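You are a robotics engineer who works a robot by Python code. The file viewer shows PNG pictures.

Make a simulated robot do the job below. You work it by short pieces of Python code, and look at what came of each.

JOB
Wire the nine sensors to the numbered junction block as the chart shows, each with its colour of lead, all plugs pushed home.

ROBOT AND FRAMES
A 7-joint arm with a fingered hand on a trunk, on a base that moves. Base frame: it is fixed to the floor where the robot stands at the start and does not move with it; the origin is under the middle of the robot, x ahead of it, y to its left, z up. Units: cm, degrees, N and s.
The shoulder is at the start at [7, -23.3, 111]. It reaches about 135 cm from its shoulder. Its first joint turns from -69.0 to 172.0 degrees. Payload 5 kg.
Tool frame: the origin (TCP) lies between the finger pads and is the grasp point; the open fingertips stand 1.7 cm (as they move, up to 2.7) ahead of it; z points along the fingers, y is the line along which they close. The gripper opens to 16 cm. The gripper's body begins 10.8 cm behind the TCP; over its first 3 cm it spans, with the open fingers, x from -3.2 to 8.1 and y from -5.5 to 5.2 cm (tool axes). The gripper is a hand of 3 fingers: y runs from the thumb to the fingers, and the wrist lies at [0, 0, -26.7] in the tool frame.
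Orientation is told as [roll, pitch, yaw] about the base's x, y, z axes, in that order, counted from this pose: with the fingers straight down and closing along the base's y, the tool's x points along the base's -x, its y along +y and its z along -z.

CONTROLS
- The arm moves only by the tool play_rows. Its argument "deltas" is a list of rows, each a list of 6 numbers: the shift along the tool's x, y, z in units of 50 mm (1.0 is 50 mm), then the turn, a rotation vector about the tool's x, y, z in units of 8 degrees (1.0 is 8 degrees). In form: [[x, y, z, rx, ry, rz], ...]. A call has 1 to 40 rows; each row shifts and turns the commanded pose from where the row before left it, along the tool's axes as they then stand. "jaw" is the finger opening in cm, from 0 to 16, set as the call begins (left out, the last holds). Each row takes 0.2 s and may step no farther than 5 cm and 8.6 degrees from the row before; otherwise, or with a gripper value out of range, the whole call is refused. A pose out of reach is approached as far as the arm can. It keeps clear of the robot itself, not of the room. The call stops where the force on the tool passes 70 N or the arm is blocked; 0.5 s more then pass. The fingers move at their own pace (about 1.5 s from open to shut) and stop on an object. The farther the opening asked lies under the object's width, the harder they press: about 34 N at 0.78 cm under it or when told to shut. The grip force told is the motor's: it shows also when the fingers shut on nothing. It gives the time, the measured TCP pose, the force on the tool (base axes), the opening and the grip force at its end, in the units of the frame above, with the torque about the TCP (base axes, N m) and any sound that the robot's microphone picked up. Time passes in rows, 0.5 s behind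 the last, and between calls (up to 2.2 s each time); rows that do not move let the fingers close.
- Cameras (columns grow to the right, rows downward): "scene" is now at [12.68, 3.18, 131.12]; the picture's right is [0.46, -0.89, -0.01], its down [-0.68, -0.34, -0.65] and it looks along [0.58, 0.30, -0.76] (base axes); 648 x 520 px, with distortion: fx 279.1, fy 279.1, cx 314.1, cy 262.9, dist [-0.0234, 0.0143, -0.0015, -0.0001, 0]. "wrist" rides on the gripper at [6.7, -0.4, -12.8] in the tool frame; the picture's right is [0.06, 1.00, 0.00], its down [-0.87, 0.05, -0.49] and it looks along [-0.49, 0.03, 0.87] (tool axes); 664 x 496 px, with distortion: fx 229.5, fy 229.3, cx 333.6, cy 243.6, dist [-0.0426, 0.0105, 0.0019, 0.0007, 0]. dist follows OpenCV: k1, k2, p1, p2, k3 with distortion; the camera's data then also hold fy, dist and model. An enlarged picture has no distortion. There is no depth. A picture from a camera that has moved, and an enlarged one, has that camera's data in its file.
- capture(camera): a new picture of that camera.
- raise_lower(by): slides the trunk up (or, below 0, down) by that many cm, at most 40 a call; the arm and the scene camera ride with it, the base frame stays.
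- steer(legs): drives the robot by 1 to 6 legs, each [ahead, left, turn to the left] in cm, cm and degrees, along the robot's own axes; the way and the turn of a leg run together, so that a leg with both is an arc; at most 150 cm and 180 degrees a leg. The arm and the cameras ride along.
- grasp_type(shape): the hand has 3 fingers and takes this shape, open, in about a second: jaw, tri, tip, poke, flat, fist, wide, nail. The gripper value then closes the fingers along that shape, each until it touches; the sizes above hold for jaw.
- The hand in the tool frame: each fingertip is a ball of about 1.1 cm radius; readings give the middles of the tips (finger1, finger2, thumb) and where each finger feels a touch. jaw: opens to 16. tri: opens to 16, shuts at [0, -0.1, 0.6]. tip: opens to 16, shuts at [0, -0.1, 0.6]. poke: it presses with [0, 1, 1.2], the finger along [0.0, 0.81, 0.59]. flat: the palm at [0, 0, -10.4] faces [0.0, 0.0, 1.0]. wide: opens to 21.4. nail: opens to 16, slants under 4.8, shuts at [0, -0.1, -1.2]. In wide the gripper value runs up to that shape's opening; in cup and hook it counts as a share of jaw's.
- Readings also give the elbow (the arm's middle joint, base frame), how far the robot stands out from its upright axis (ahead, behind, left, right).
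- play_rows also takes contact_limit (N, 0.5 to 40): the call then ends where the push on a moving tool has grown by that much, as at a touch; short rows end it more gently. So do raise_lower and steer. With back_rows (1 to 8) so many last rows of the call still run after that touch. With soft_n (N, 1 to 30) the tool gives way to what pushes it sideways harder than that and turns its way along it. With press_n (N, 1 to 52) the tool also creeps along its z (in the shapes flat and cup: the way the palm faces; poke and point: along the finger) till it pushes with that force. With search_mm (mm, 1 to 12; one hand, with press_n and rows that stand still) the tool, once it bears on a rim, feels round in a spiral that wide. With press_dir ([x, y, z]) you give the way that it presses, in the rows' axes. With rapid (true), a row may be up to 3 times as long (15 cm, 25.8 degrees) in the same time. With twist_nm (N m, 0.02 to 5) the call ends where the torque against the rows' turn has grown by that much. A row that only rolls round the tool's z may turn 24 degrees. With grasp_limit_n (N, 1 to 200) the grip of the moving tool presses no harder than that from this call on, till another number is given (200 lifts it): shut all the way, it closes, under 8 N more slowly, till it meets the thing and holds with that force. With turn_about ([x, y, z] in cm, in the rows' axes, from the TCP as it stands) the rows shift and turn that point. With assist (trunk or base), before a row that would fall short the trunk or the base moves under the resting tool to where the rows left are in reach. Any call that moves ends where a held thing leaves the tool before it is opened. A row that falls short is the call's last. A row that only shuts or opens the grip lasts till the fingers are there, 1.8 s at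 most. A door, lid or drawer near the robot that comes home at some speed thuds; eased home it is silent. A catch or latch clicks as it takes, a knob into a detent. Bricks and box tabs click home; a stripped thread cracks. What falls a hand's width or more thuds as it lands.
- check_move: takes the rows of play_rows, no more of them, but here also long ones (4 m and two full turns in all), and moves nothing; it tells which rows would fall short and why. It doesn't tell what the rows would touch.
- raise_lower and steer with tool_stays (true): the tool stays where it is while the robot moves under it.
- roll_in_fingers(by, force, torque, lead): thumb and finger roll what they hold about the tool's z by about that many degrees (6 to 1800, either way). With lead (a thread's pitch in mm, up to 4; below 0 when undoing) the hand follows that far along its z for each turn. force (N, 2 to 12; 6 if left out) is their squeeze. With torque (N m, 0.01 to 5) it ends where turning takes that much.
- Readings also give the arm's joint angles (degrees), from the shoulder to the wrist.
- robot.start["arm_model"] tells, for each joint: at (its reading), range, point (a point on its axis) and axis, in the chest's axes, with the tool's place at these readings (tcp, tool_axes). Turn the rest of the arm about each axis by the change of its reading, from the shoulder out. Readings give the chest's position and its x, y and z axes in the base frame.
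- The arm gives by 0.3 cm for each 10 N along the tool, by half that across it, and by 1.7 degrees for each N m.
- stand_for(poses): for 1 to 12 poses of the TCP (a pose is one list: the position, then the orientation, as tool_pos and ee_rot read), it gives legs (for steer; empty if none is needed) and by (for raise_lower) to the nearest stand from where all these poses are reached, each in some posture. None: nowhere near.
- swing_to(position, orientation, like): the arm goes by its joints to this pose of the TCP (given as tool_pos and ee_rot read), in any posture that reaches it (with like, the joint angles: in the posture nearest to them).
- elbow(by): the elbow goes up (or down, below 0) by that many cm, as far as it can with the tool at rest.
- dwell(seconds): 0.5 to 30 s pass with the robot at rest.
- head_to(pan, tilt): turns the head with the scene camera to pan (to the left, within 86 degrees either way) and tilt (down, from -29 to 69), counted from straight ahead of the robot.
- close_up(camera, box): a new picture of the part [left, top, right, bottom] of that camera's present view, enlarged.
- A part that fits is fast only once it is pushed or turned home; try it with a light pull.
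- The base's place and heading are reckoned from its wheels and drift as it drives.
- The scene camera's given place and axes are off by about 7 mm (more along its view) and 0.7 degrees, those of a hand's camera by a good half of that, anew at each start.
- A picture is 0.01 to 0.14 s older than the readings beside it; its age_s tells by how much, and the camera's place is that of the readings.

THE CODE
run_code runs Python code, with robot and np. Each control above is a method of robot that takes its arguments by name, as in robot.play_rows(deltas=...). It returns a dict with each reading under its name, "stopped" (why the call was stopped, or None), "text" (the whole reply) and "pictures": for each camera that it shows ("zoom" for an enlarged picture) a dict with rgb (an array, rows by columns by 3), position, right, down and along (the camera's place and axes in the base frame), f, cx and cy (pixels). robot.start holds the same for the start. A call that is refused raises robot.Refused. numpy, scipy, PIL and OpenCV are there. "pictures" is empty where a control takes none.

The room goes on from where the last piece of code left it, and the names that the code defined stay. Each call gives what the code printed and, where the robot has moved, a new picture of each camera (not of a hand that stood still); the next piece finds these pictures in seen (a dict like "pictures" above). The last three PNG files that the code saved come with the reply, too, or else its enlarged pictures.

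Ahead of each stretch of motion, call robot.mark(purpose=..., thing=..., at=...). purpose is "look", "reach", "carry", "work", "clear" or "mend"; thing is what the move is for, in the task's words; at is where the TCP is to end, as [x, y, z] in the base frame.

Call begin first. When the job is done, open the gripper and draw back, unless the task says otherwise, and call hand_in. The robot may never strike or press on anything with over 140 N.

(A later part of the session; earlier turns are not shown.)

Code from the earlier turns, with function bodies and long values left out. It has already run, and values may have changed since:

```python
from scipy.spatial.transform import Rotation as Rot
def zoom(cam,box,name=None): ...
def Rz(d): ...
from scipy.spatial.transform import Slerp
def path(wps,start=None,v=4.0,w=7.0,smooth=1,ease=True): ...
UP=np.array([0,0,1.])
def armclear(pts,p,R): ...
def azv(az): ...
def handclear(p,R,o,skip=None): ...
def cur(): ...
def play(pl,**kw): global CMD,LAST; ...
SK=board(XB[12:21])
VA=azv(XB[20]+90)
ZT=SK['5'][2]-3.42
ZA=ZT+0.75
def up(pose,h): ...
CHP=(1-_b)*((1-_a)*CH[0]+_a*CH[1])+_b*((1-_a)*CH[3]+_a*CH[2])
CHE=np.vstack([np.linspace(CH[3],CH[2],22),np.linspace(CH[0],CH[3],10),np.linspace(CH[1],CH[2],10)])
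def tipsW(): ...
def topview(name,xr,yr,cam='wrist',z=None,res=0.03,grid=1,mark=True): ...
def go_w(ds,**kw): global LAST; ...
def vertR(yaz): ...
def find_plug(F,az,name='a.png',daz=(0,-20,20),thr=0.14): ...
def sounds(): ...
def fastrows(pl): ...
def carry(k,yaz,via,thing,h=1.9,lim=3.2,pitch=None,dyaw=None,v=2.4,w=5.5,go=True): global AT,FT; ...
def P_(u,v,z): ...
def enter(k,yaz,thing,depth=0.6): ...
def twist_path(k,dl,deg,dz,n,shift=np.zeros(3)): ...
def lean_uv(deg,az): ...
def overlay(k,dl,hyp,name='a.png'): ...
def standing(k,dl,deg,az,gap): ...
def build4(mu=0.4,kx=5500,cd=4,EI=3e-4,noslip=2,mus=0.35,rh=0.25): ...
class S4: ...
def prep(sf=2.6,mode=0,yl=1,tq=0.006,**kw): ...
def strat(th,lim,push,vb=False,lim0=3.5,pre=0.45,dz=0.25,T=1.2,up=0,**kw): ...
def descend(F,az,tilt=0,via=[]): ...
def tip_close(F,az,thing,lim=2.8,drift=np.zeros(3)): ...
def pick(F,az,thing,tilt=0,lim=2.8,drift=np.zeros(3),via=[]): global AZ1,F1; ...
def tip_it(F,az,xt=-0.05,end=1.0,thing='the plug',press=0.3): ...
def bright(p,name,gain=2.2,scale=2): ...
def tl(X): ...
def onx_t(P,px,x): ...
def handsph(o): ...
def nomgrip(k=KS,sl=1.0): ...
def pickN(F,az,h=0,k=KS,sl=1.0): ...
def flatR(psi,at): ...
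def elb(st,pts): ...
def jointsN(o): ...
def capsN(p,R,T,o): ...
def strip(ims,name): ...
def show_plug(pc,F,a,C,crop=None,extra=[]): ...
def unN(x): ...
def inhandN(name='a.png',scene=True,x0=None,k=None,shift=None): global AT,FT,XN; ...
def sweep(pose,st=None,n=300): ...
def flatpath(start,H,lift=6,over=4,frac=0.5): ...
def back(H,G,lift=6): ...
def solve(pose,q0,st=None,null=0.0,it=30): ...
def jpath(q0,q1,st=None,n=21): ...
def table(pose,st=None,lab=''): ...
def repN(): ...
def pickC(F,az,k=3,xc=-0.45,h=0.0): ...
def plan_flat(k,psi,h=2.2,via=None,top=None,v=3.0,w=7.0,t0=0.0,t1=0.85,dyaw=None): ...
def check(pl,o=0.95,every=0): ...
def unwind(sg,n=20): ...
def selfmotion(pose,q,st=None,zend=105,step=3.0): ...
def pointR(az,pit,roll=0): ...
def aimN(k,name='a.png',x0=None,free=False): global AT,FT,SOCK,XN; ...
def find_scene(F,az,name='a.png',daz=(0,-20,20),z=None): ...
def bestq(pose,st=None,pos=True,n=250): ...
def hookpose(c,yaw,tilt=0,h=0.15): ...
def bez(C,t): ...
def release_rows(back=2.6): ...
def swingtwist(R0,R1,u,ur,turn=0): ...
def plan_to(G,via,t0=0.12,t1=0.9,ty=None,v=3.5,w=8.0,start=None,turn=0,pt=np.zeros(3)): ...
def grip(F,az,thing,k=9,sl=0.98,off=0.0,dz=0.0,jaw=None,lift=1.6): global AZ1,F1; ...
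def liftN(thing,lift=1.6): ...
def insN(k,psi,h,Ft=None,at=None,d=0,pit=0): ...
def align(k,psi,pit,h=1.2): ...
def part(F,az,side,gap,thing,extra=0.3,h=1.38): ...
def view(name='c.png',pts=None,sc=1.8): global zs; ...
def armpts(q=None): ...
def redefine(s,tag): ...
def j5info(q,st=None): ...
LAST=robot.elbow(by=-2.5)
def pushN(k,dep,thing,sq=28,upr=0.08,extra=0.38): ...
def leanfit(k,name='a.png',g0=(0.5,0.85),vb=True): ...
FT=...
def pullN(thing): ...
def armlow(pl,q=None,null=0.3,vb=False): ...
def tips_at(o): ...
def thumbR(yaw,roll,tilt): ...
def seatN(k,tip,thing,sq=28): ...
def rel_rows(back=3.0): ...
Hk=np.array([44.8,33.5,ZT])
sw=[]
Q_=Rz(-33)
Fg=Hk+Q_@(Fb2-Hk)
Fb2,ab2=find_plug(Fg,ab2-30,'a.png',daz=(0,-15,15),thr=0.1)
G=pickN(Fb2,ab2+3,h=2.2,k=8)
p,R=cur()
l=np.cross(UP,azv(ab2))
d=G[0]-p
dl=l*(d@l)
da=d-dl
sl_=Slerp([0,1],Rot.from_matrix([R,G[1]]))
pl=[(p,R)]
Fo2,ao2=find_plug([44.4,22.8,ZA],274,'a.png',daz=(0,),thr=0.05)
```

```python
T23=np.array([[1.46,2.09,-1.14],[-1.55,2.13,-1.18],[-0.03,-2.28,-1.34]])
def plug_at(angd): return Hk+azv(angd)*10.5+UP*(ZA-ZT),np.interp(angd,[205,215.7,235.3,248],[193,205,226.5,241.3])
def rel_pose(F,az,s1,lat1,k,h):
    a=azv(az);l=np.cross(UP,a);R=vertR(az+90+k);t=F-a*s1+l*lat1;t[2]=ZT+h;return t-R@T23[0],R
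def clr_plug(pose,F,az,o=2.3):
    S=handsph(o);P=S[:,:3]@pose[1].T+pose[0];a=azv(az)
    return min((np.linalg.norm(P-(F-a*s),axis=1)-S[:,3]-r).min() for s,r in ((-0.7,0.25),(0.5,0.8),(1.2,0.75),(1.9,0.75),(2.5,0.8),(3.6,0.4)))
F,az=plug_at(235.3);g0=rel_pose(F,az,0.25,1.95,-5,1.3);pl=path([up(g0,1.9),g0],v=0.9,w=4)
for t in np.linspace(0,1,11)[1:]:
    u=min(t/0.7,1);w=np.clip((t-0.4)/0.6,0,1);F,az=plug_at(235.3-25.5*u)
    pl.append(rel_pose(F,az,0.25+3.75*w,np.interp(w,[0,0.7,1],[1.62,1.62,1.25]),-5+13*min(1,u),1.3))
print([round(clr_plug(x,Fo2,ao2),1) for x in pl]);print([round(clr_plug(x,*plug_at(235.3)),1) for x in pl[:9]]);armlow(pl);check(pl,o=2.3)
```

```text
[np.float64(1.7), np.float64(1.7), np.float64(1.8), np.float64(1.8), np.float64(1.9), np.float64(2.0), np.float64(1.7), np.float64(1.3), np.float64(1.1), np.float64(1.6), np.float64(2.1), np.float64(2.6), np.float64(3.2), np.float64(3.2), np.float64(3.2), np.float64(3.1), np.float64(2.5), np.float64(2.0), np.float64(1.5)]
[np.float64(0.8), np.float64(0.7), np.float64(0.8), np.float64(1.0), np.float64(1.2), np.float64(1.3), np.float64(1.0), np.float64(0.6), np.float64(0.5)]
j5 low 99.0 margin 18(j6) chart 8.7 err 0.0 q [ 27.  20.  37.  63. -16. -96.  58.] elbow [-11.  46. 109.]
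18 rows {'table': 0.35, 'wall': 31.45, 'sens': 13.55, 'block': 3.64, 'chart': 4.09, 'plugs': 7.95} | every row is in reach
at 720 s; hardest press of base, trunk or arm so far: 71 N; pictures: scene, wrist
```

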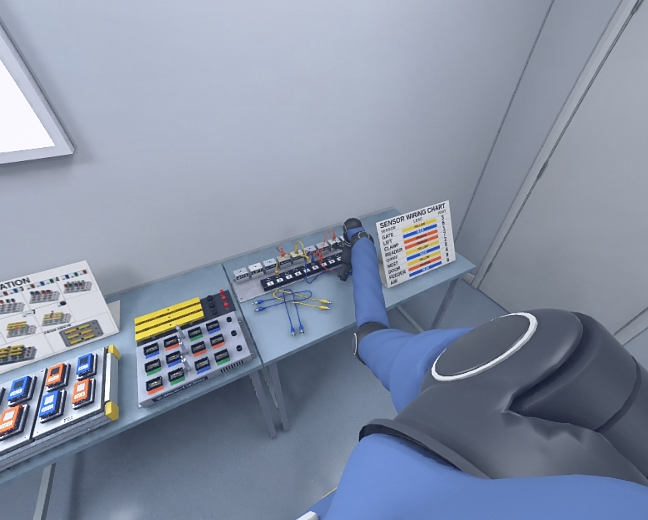

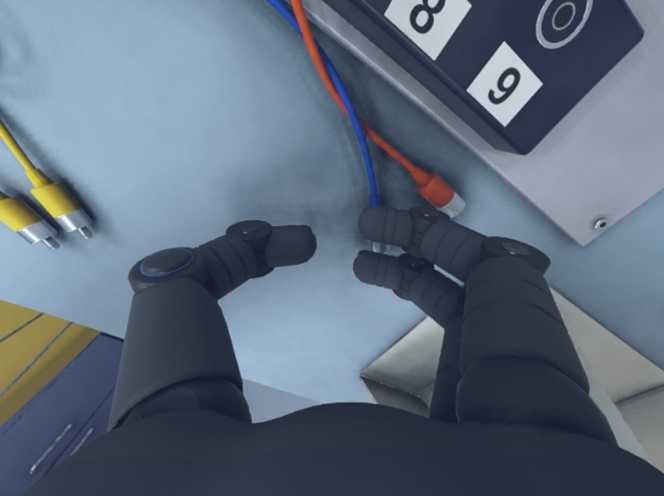

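```python
COL='b';robot.mark(purpose='mend',thing='blue plug that sprang back',at=list(map(float,pl[-1][0])))
play(path([up(g0,1.7)],v=1.2,w=5))
F0,az0=find_plug(*plug_at(235.3),'a.png',daz=(0,),thr=0.12);F1,AZ1=F0,az0;repN()
dF=F0-plug_at(235.3)[0];daz=(az0-226.5+180)%360-180;print(dF,daz)
if np.linalg.norm(dF)<0.8 and abs(daz)<8:
    pl=path([rel_pose(F0,az0,0.3,1.95,-5,1.3)],v=0.7,w=4,ease=False)
    for t in np.linspace(0,1,11)[1:]:
        u=min(t/0.7,1);w=np.clip((t-0.4)/0.6,0,1);F,az=plug_at(235.3-25.5*u);F=F+dF;az+=daz*(1-u)
        pl.append(rel_pose(F,az,0.3+3.7*w,np.interp(w,[0,0.7,1],[1.62,1.62,1.25]),-5+13*u,1.3))
    play(pl,contact_limit=8)
    Fb2,ab2=find_plug(F,az,'b.png',daz=(0,-10,10),thr=0.08);F1,AZ1=Fb2,ab2;repN()
```

```text
t 721.7 stop None pos [37.77 24.51 86.14] err [-0.16  0.21  0.27] ang 0.5 F [-0.2, 0.2, 0.3] open 2.24 grip 0.1 q [28.5, 22.9, 40.7, 60.9, -22.5, -97.1, 45.4] elb [-10.61, 43.94, 111.14]
    torque: [0.02, 0.0, -0.01] | fingertips: [[1.5, 2.16, -1.12], [-1.51, 2.23, -1.2], [0.01, -2.45, -1.4]] | joints allow a turn about the tool's z of: [240.0, -300.0] | hardest press of base, trunk or arm so far: 71 N
plug [38.83 24.83 84.75] az -129.7 score 0.25 u -21.5
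lateral [ 1.77  1.36 -3.02] s [ 0.21 -2.77 -0.52] h [3.24 3.32 3.55] skew -9.2
[ 0.   -0.04  0.  ] 3.7891885200668867
t 725.9 stop None pos [37.65 29.44 83.92] err [ 0.01 -0.1  -0.24] ang 0.5 F [0.1, 0.6, 0.2] open 2.25 grip 0.0 q [26.7, 19.8, 36.6, 63.6, -13.4, -96.3, 55.4] elb [-12.07, 46.41, 109.12]
    torque: [0.0, 0.0, 0.04] | fingertips: [[1.5, 2.16, -1.12], [-1.51, 2.23, -1.2], [0.01, -2.45, -1.4]] | joints allow a turn about the tool's z of: [270.0, -320.0] | hardest press of base, trunk or arm so far: 71 N
plug [36.43 28.37 84.75] az -154.3 score 0.22 u -23.4
lateral [ 1.69  1.82 -2.89] s [3.11 0.1  1.53] h [1.03 1.12 1.33] skew 1.2
at 726 s; hardest press of base, trunk or arm so far: 71 N; pictures: scene, wrist, a.png, b.png
```

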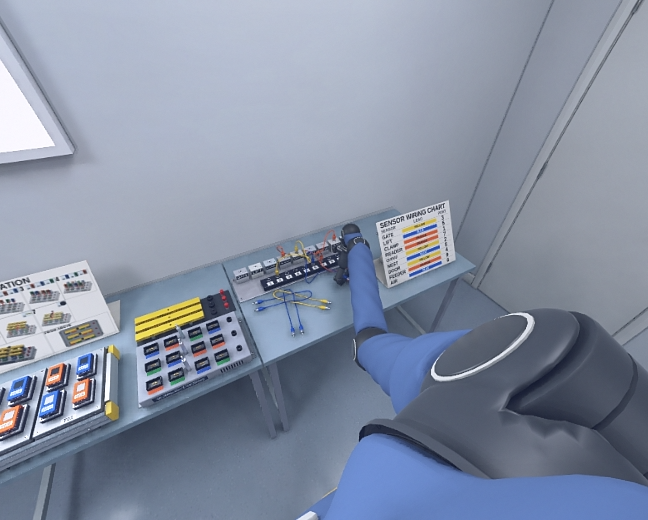

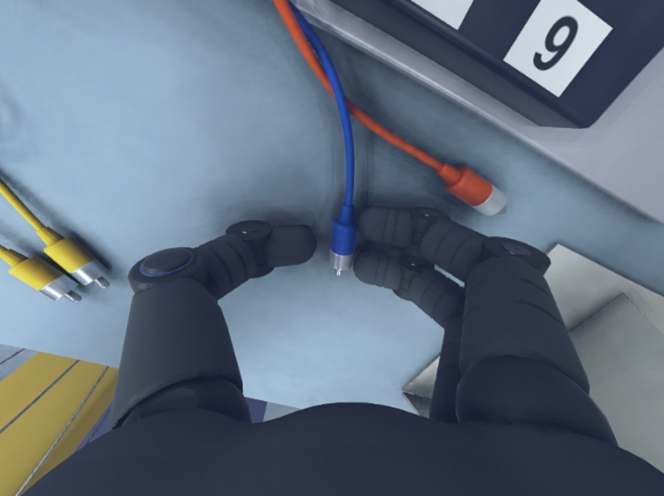

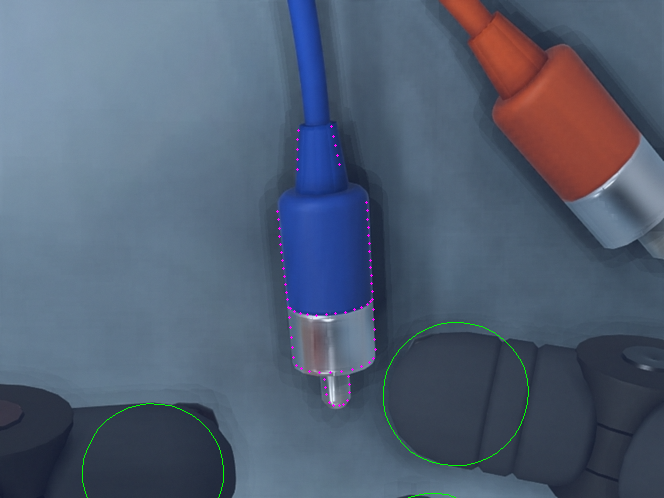

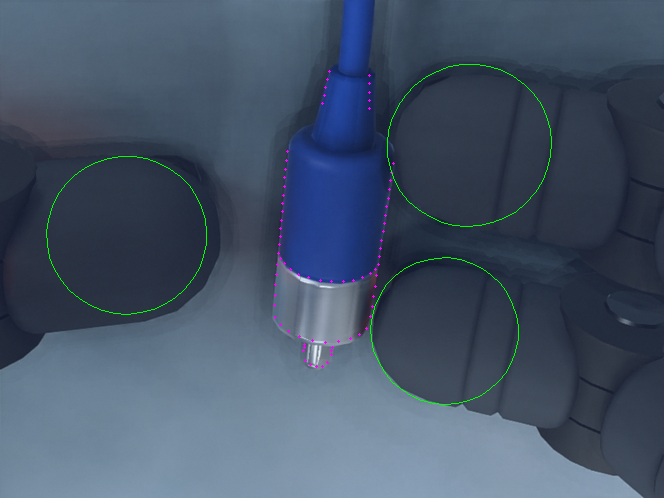

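```python
ok=grip(Fb2,ab2-0.7,'blue plug for AIR',k=8,sl=1.08,off=0.0);print(ok,LAST['touch'],LAST['opening'])
```

```text
lateral [ 1.73  2.21 -2.63] s [4.21 1.24 2.11] h [1.15 1.22 1.41] skew 7.8
  F [0.2, 0.3, -0.6] None None
plug [36.55 28.24 84.75] az -154.6 score 0.22 u -23.3
  pressed h [0.9  0.96 1.13] [-0.5, 2.0, 4.7] [True, True, True]
t 728.8 None h [1.01 1.   1.05] p [38.54 29.24 83.78] F [0.33, 0.21, 3.23] op 1.06 4.3 tips [[1.44, 1.39, -1.22], [-1.54, 1.52, -1.22], [0.03, -1.84, -1.27]] touch [[1.5, 0.93, -0.62], [-1.55, 0.96, -0.6], [-0.09, -1.09, -0.8]]
plug [36.55 28.21 84.75] az -152.4 score 0.18 u -23.3
lateral [ 1.26  1.66 -1.83] s [3.79 0.83 2.1 ] h [1.01 1.   1.05] skew 5.0
t 730.2 None h [2.46 2.41 2.69] p [38.64 29.28 85.24] F [0.0, 0.2, -0.4] op 0.8 15.3 tips [[1.54, 1.3, -1.21], [-1.56, 1.38, -1.17], [-0.04, -1.6, -1.46]] touch [[1.5, 0.5, -0.97], [-1.44, 0.56, -1.12], [-0.04, -0.64, -1.22]]
in hand: s2 1.06 y 0.03 z -0.72 skew 4.8 pitch 0.8 shift [-0.   -0.01] score 0.26 | tip [-3.39 -0.25 -0.77]
True [[1.5, 0.5, -0.97], [-1.44, 0.56, -1.12], [-0.04, -0.64, -1.22]] 0.8
at 730 s; hardest press of base, trunk or arm so far: 71 N; pictures: scene, wrist, b.png, a.png
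```

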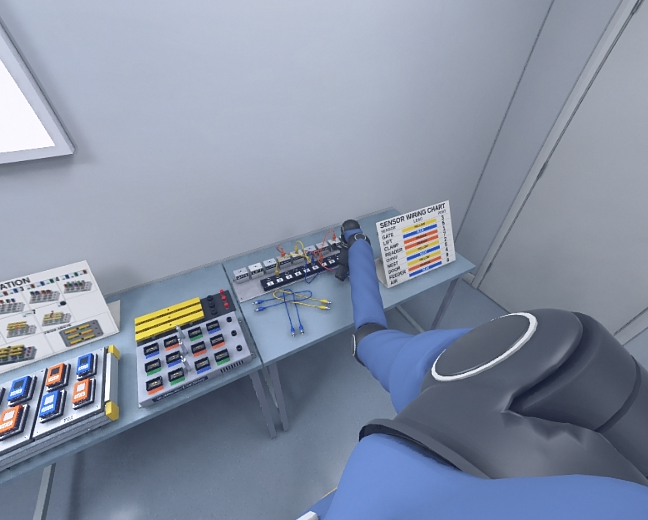

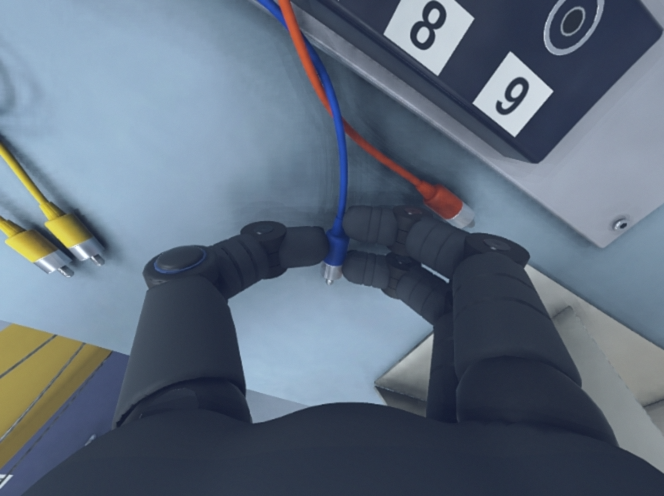

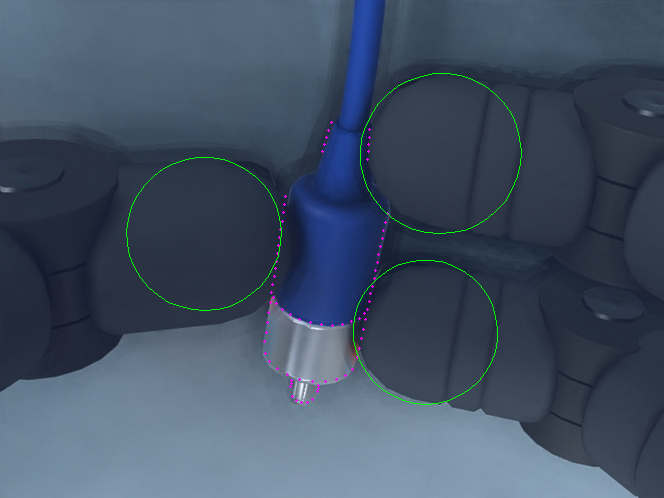

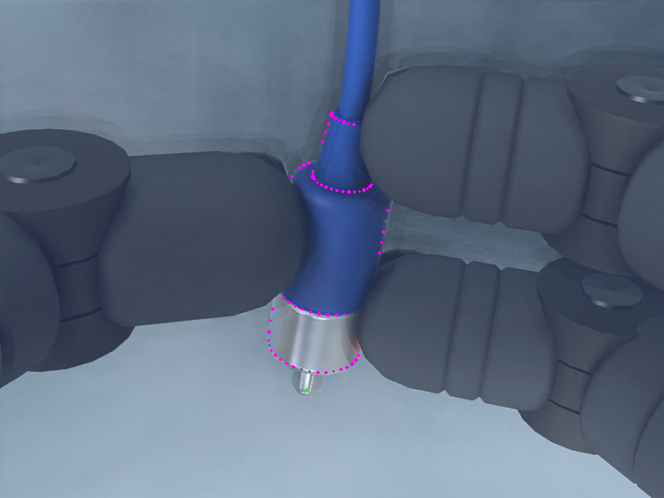

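```python
print(CHP[[0,len(CHP)//2,-1]],len(CHP));print(CHE[[0,-1]] if 'CHE' in globals() else None)
for psi in (-15,-12,-10,-8,-6,-3):
    H=insN('AIR',psi,0.08,pit=2);sw,m,cl,q,pts=sweep(H,n=300);ok=(q[:,6]>0)&(sw>120)&(sw<240)
    s=' '.join('%d:%d/%.1f'%(b,m[s_].max(),cl[s_].max()) for b in range(120,240,30) for s_ in [ok&(sw>=b)&(sw<b+30)] if s_.any())
    print(psi,handclear(*H,0.8),s)
zz=zoom('wrist',[380,200,664,496]);bright(zz,'b.png',1.3,1.0)
```

```text
[[ 25.6   14.5   84.  ]
 [ 36.    -5.72  96.9 ]
 [ 46.4  -26.   109.8 ]] 1333
[[ 41.5  15.9 109.8]
 [ 46.4 -26.  109.8]]
-15 {'table': 4.09, 'wall': 16.3, 'sens': 0.26, 'block': 1.67, 'chart': 3.51, 'plugs': -0.34} 120:30/8.5 150:30/8.4 180:27/8.0 210:21/8.4
-12 {'table': 4.09, 'wall': 16.53, 'sens': 0.26, 'block': 1.74, 'chart': 2.26, 'plugs': -0.03} 120:28/7.2 150:28/6.9 180:24/6.5 210:14/6.7
-10 {'table': 4.09, 'wall': 16.68, 'sens': 0.26, 'block': 1.84, 'chart': 1.46, 'plugs': 0.11} 120:27/6.4 150:27/6.0 180:20/5.5
-8 {'table': 4.09, 'wall': 16.8, 'sens': 0.26, 'block': 2.01, 'chart': 0.71, 'plugs': 0.25} 120:25/5.5 150:24/5.1 180:15/4.4
-6 {'table': 4.09, 'wall': 16.87, 'sens': 0.26, 'block': 2.23, 'chart': 0.03, 'plugs': 0.4} 120:23/4.7 150:22/4.1
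-3 {'table': 4.09, 'wall': 16.96, 'sens': 0.26, 'block': 2.59, 'chart': -0.8, 'plugs': 0.63} 120:19/3.5 150:14/2.5
at 730 s; hardest press of base, trunk or arm so far: 71 N; pictures: b.png
```

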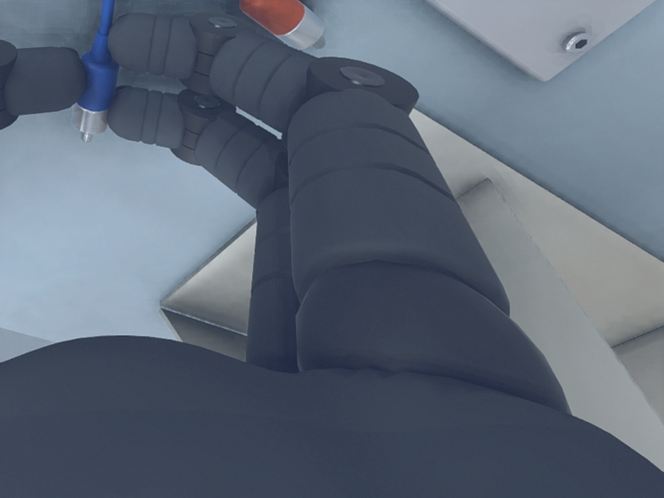

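```python
H=insN('AIR',-10,2.6,pit=2.5,d=-VA*0.15);p,R=cur();F0=p+R@FT
pl=plan_to(H,[F0+[0,0,8],np.array([48,25,98.]),SK['AIR']+[-4,0.3,7]],t0=0.1,t1=0.93,pt=FT,v=2.6,w=6.0)
armlow(pl);check(pl,o=0.8,every=3)
print([handclear(*x,0.8)['plugs'] for x in pl[-8:]],[handclear(*x,0.8)['chart'] for x in pl[-8:]])
```

```text
j5 low 95.8 margin 15(j6) chart 5.4 err 0.0 q [ 38.  25.  74.  26. -41.  -3.  44.] elbow [ -5.  42. 116.]
19 rows {'table': 1.53, 'wall': 16.66, 'sens': 2.79, 'block': 3.52, 'chart': 0.37, 'plugs': 0.87} | every row is in reach
0 [38.6 29.3 85.2] [ 28.  21.  36.  61. -16. -96.  52.] e0.0 elb [-10.  46. 110.] ([54.2, 18.3, 13.9, 13.6], 38.1)
3 [40.1 28.8 91.2] [ 29.  20.  39.  69. -16. -98.  52.] e0.0 elb [-10.  47. 110.] ([54.7, 20.1, 15.8, 13.2], 37.7)
6 [44.  27.4 95.2] [ 28.  16.  44.  76. -15. -86.  53.] e0.0 elb [-12.  49. 108.] ([56.6, 22.7, 17.5, 11.9], 37.1)
9 [48.8 25.4 97.5] [ 29.  13.  51.  77. -16. -70.  52.] e0.0 elb [-12.  52. 108.] ([58.2, 22.7, 16.4, 10.0], 35.4)
12 [53.3 23.  98.6] [ 32.  11.  61.  72. -22. -52.  52.] e0.0 elb [-10.  55. 109.] ([59.1, 20.5, 13.6, 8.0], 33.4)
15 [57.2 20.8 98.4] [ 35.  12.  70.  61. -32. -31.  52.] e0.0 elb [ -8.  53. 111.] ([57.6, 16.1, 9.2, 6.2], 31.1)
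18 [61.1 19.1 95.9] [ 38.  22.  75.  33. -41.  -6.  47.] e0.0 elb [ -5.  45. 115.] ([51.9, 9.5, 5.4, 5.4], 27.9)
19 [62. 19. 95.] [ 38.  25.  74.  26. -41.  -3.  44.] e0.0 elb [ -5.  42. 116.] ([50.7, 8.5, 5.4, 5.6], 27.0)
[8.52, 7.52, 6.31, 5.17, 4.08, 3.03, 1.66, 0.87] [2.23, 1.92, 2.18, 2.47, 1.4, 1.02, 0.37, 0.59]
at 730 s; hardest press of base, trunk or arm so far: 71 N; pictures: scene, wrist
```

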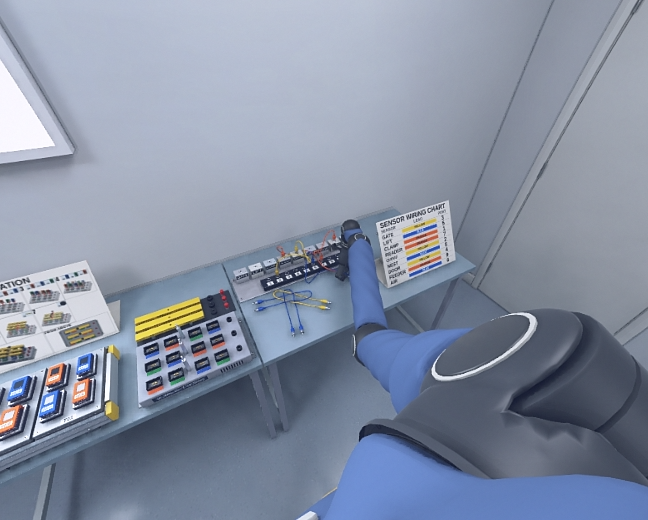

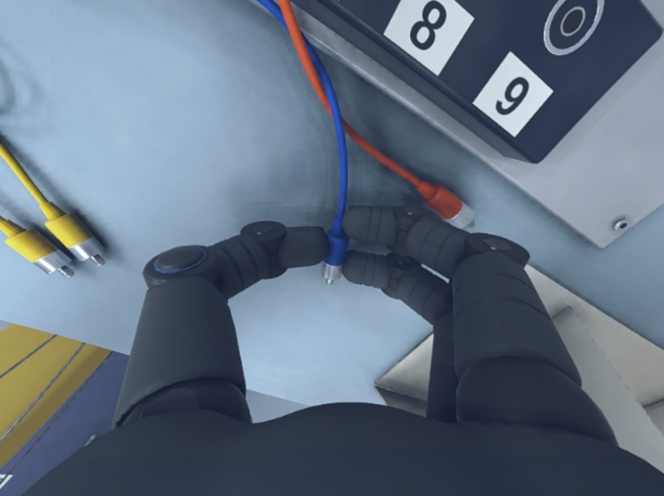

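```python
H=insN('AIR',-15,3.3,pit=1.5,d=-VA*0.2)
pl=plan_to(H,[F0+[0,0,8],np.array([48,26,98.]),SK['AIR']+[-4,0.8,7.5]],t0=0.1,t1=0.93,pt=FT,v=2.6,w=6.0)
armlow(pl);ok,pc=check(pl,o=0.8)
if ok and pc['chart']>2.2 and pc['plugs']>0.5:
    robot.mark(purpose='carry',thing='blue plug to AIR',at=list(map(float,H[0])))
    play(pl);print(j5info(LAST['joint angles']),armclear(armpts(),*cur()))
    tip=aimN('AIR',free=True);view()
```

```text
j5 low 96.8 margin 15(j6) chart 7.6 err 0.0 q [ 35.  22.  63.  34. -32.   4.  56.] elbow [ -6.  45. 114.]
20 rows {'table': 1.53, 'wall': 16.32, 'sens': 3.48, 'block': 3.52, 'chart': 2.64, 'plugs': 0.83} | every row is in reach
t 734.7 stop None pos [61.78 18.87 96.03] err [-0.2  -0.    0.28] ang 0.3 F [-0.3, -1.0, 0.2] open 0.78 grip 14.9 q [34.9, 20.2, 65.1, 38.6, -33.1, 1.2, 55.4] elb [-7.28, 46.43, 113.03]
    torque: [0.0, -0.04, -0.02] | fingertips: [[1.54, 1.3, -1.21], [-1.56, 1.38, -1.17], [-0.04, -1.6, -1.46]] | touch: [[1.5, 0.57, -1.03], [-1.42, 0.62, -1.11], [-0.16, -0.71, -1.3]] | joints allow a turn about the tool's z of: [200.0, -360.0] | hardest press of base, trunk or arm so far: 71 N
(array([25.8, 23.9, 97.3]), 30, array([35.2, 22.7, 97.1]), 60) ([53.1, 11.2, 7.6, 7.6], 27.0)
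rings [-0.05  0.11] 4568 [ 0.38 -0.52] 277
s2 1.05 y 0.03 z -0.60 skew 5.5 pitch 4.2 lam 0.00 score 0.37 | tip-socket u,v,z [-0.11 -0.29  2.55] lean u,v [ 4.7 -1.9]
at 739 s; hardest press of base, trunk or arm so far: 71 N; pictures: scene, wrist, a.png, c.png
```

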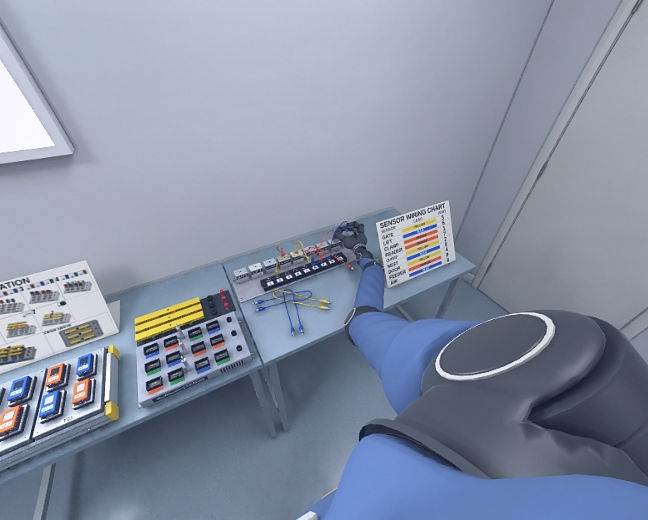

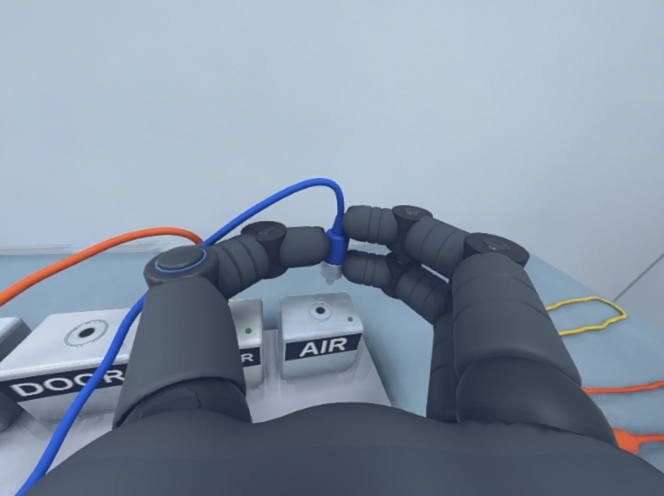

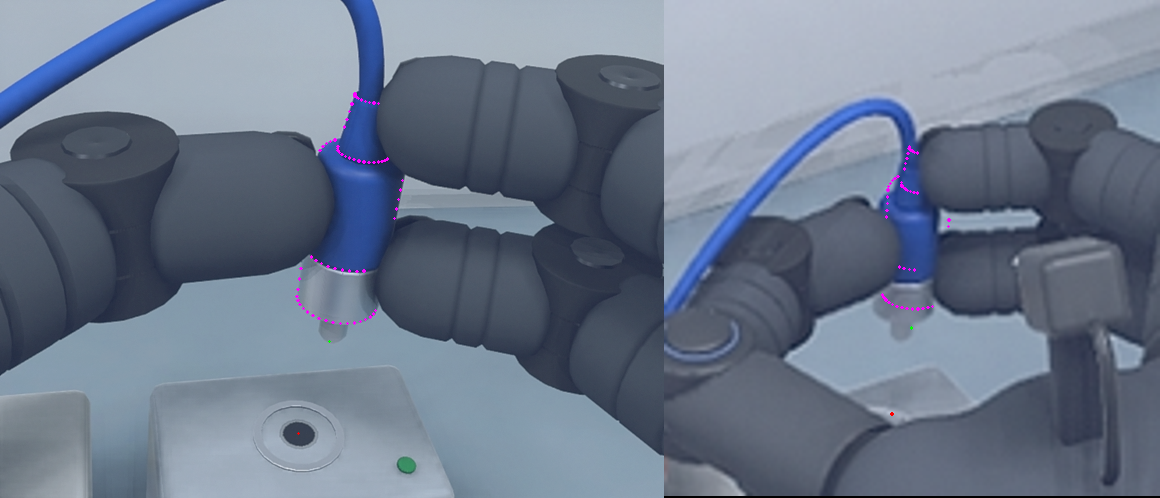

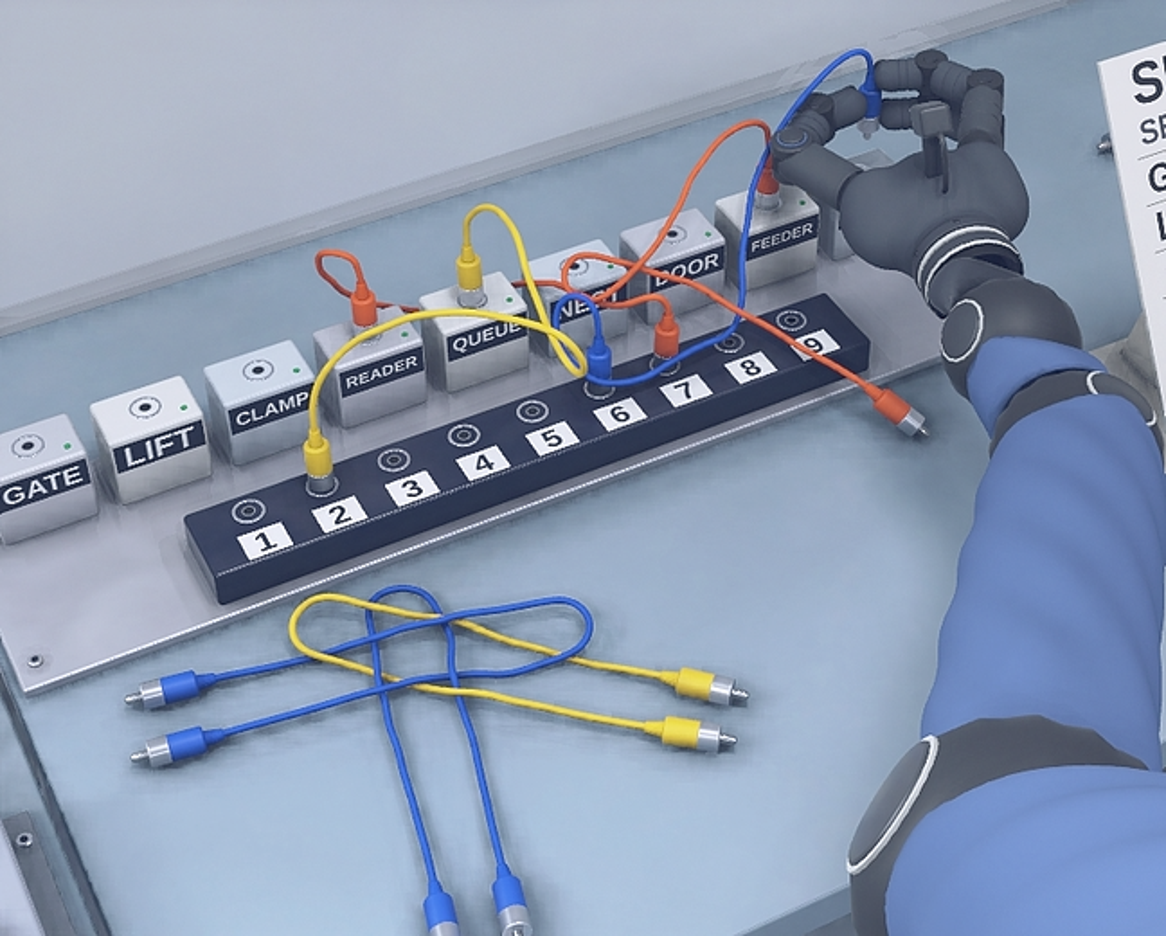

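```python
XN=np.array([1.05,0.03,-0.64,5.5,3.2,0]);FT,AT=unN(XN)
H=align('AIR',-11.5,1.5,h=1.35);print(handclear(*H,0.8));pl=path([H],v=0.7,w=1.5);armlow(pl)
robot.mark(purpose='carry',thing='blue plug to AIR',at=list(map(float,H[0])))
play(pl,contact_limit=6);print(armclear(armpts(),*cur()))
tip=aimN('AIR',free=True);view(pts=[P_(3,-8,95),P_(-30,-32,ZT)],sc=1.4)
```

```text
{'table': 4.03, 'wall': 16.7, 'sens': 1.52, 'block': 2.23, 'chart': 2.06, 'plugs': 0.15}
j5 low 94.7 margin 18(j4) chart 6.1 err 0.0 q [ 36.  29.  59.  20. -37.  14.  54.] elbow [ -5.  39. 117.]
t 742.8 stop None pos [62.1  19.17 93.67] err [ 0.26 -0.07 -0.15] ang 0.3 F [-0.2, 0.5, -0.9] open 0.77 grip 14.9 q [36.1, 28.0, 61.1, 21.3, -38.4, 12.1, 51.8] elb [-5.75, 40.07, 116.59]
    torque: [-0.01, 0.01, 0.01] | fingertips: [[1.51, 1.14, -1.16], [-1.56, 1.38, -1.17], [-0.04, -1.6, -1.46]] | touch: [[1.54, 0.44, -0.92], [-1.38, 0.67, -1.11], [-0.11, -0.72, -1.09]] | joints allow a turn about the tool's z of: [130.0, -350.0] | hardest press of base, trunk or arm so far: 71 N
([50.0, 8.1, 6.1, 7.0], 26.8)
rings [0.09 0.13] 3790 [-0.15  0.04] 555
s2 1.05 y 0.04 z -0.62 skew 5.3 pitch 4.5 lam 0.02 score 0.37 | tip-socket u,v,z [ 0.05 -0.14  0.23] lean u,v [ 2.6 -0.1]
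at 747 s; hardest press of base, trunk or arm so far: 71 N; pictures: scene, wrist, a.png, c.png
```

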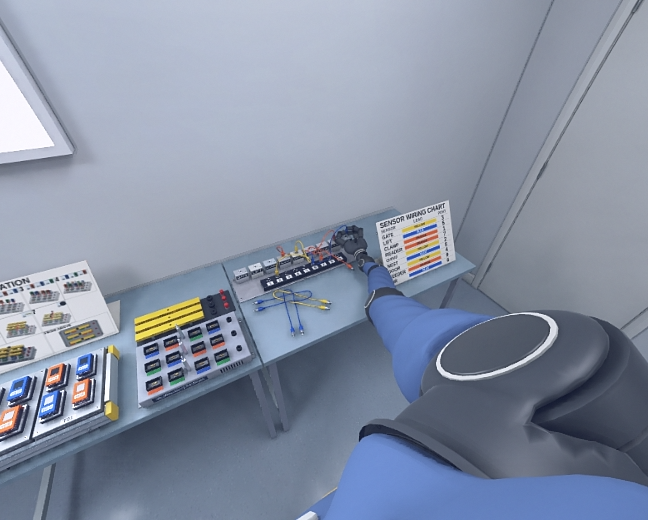

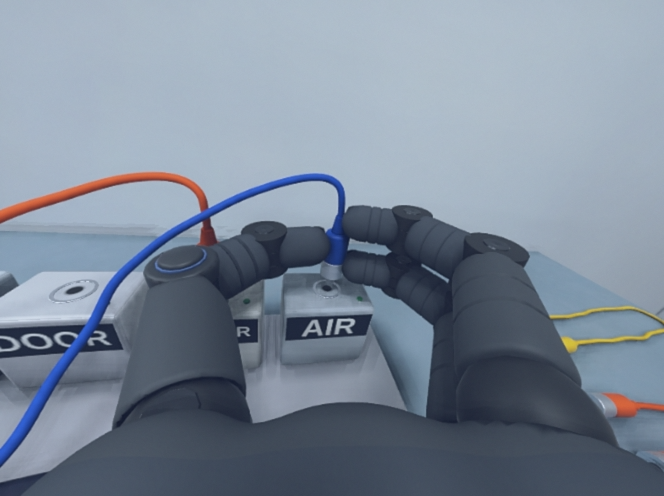

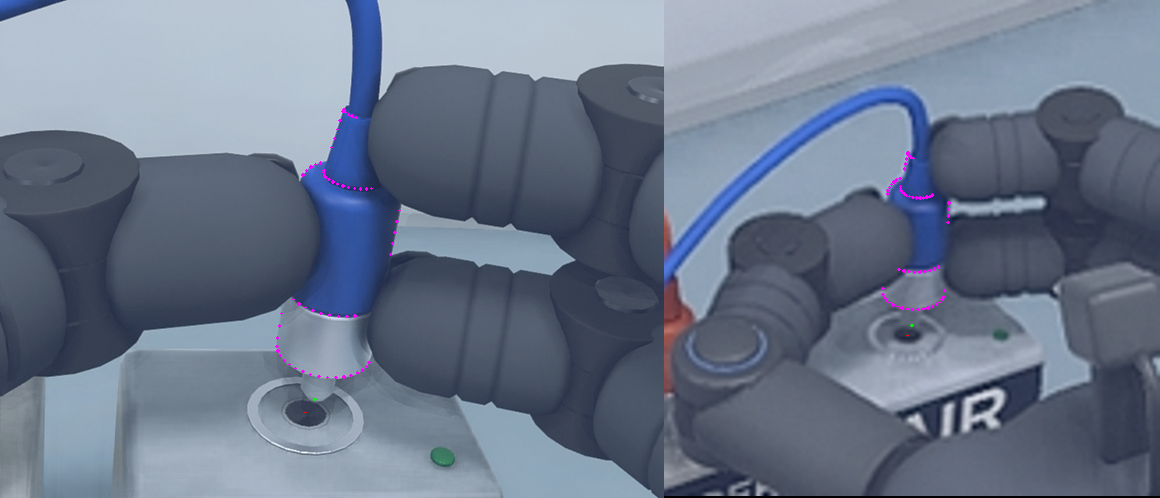

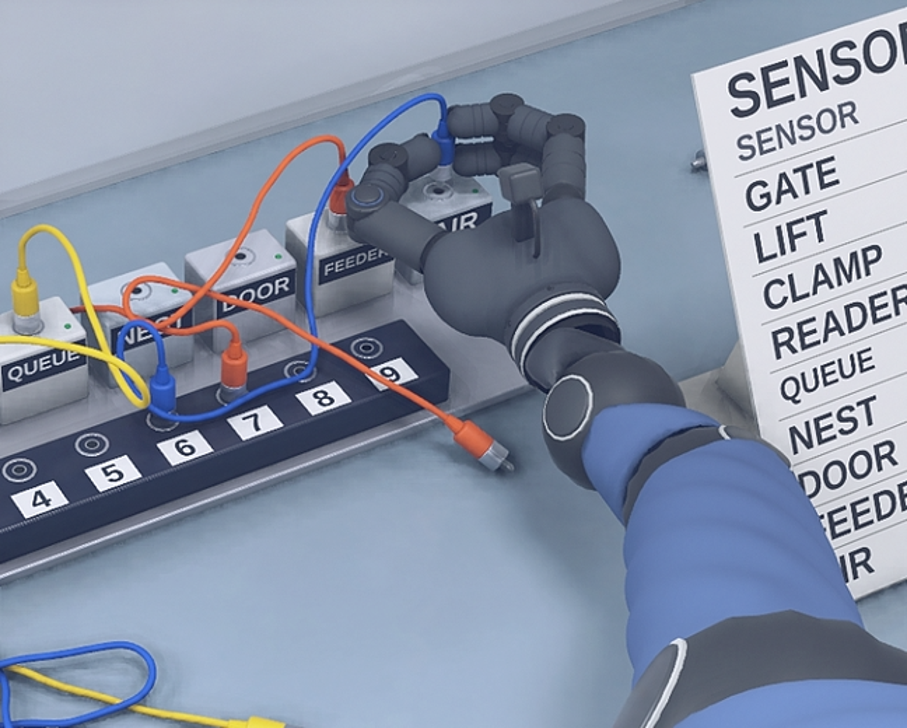

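```python
armlow([(cur()[0]-UP*1.3,cur()[1])],null=0)
ok=seatN('AIR',tip-VA*0.03,'blue plug into AIR');print(ok,LAST['joint angles'],armclear(armpts(),*cur()))
```

```text
j5 low 95.5 margin 8(j4) chart 5.7 err 0.0 q [ 38.  34.  39.  10. -30.  28.  66.] elbow [ -3.  36. 121.]
started: depth 0.44 [1.12, 0.55, 4.81] None [[1.33, 0.4, -0.44], [-1.48, 0.56, -1.08], [-0.3, -0.68, -0.75]] ['hardest press of base, trunk or arm so far: 71 N']
score 0.380 lean away 8.3 left 0.6 gap 0.55 dl -0.00
score 0.378 lean away 8.2 left 0.6 gap 0.55 dl -0.00
score 0.378 lean away 8.4 left 0.6 gap 0.55 dl 0.00
ring [-0.05  0.08 -0.01] 1807 in hand [ 0.95  0.07 -0.4   4.92 10.36  0.  ]
False [35.6, 29.2, 55.1, 19.7, -36.0, 16.5, 56.5] ([49.9, 7.9, 6.1, 7.2], 27.0)
at 752 s; hardest press of base, trunk or arm so far: 71 N; pictures: scene, wrist, a.png
```

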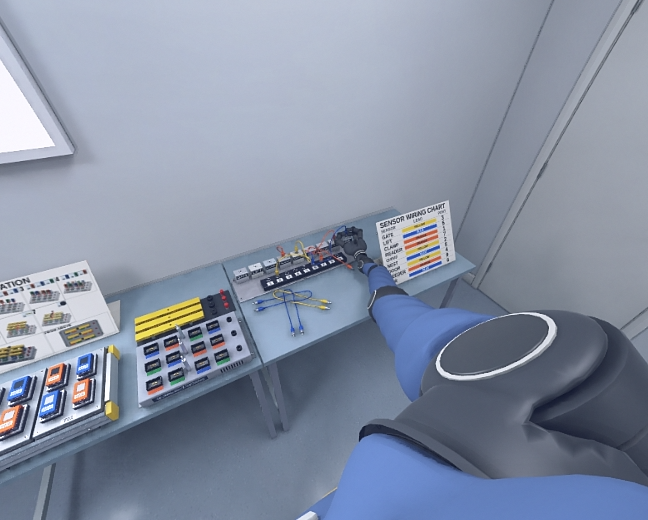

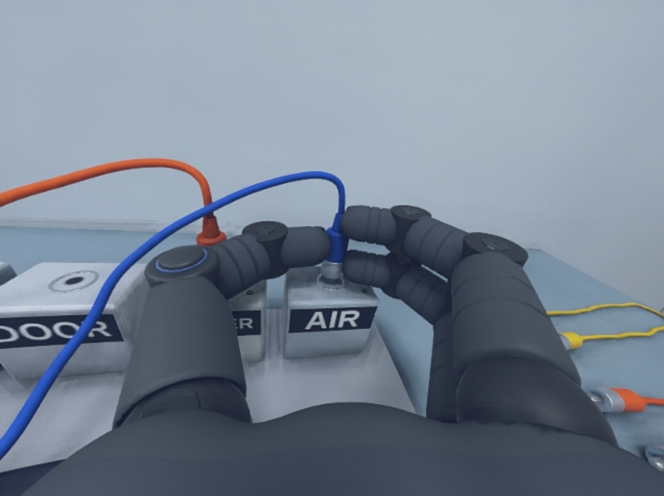

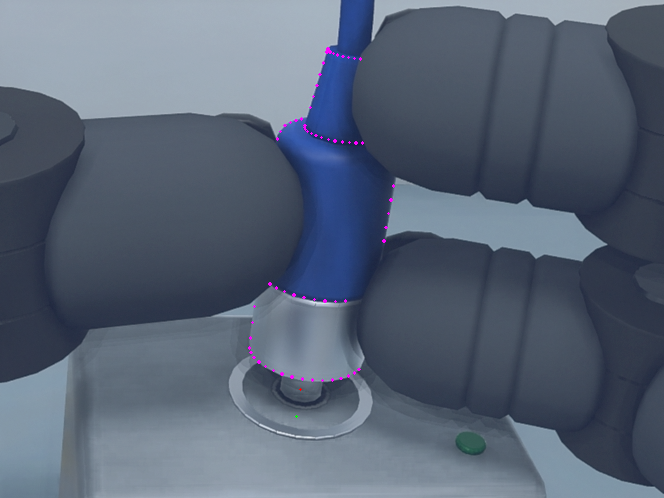

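```python
def upright(k,x,thing,gain=0.052,press=4.5):
    p,R=cur();zt=R[:,2]*[1,1,0];zt/=np.linalg.norm(zt);lt=np.cross(UP,zt);d=-(zt*x[0]+lt*x[1]*0.8)*gain;n=max(3,int(np.linalg.norm(d)/0.07))
    robot.mark(purpose='work',thing=thing,at=list(map(float,p+d)))
    go_w([d/n]*n+[0*UP],press_n=press,press_dir=list(map(float,R.T@-UP)))
    print('moved',cur()[0]-p,LAST['ft_force'],LAST['opening'],sounds(),LAST['touch']);return leanfit(k,g0=(0.5,))
x,xn,c=upright('AIR',[8.3,0.6],'blue plug into AIR')
if abs(x[0])<4.8 and abs(x[1])<3 and LAST['touch'][2][2]<-0.5:
    FT,AT=unN(xn);ok=pushN('AIR',0.95-x[2],'blue plug into AIR',upr=0.1,extra=0.42,sq=24);print(ok,sounds())
```

```text
moved [-0.29  0.08 -0.07] [0.2, -0.4, 2.3] 0.63 ['hardest press of base, trunk or arm so far: 71 N'] [[1.13, 0.45, -0.5], [-1.49, 0.58, -0.91], [-0.33, -0.71, -0.61]]
score 0.373 lean away 3.2 left 2.1 gap 0.53 dl 0.01
score 0.373 lean away 3.1 left 2.1 gap 0.53 dl 0.01
score 0.373 lean away 3.1 left 2.1 gap 0.53 dl 0.01
ring [-0.07  0.08 -0.01] 1538 in hand [ 0.91  0.05 -0.4   3.5   5.06  0.  ]
pushed: depth 0.99 [1.22, 1.48, 9.71] None ['heard: snap', 'hardest press of base, trunk or arm so far: 71 N'] [[1.09, 0.39, -0.35], [-1.37, 0.72, -0.77], [-0.39, -0.71, -0.43]]
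pull [3.57, 0.75, -3.69] rose 0.04 None ['hardest press of base, trunk or arm so far: 71 N']
True ['hardest press of base, trunk or arm so far: 71 N']
at 756 s; hardest press of base, trunk or arm so far: 71 N; pictures: scene, wrist, a.png, b.png
```

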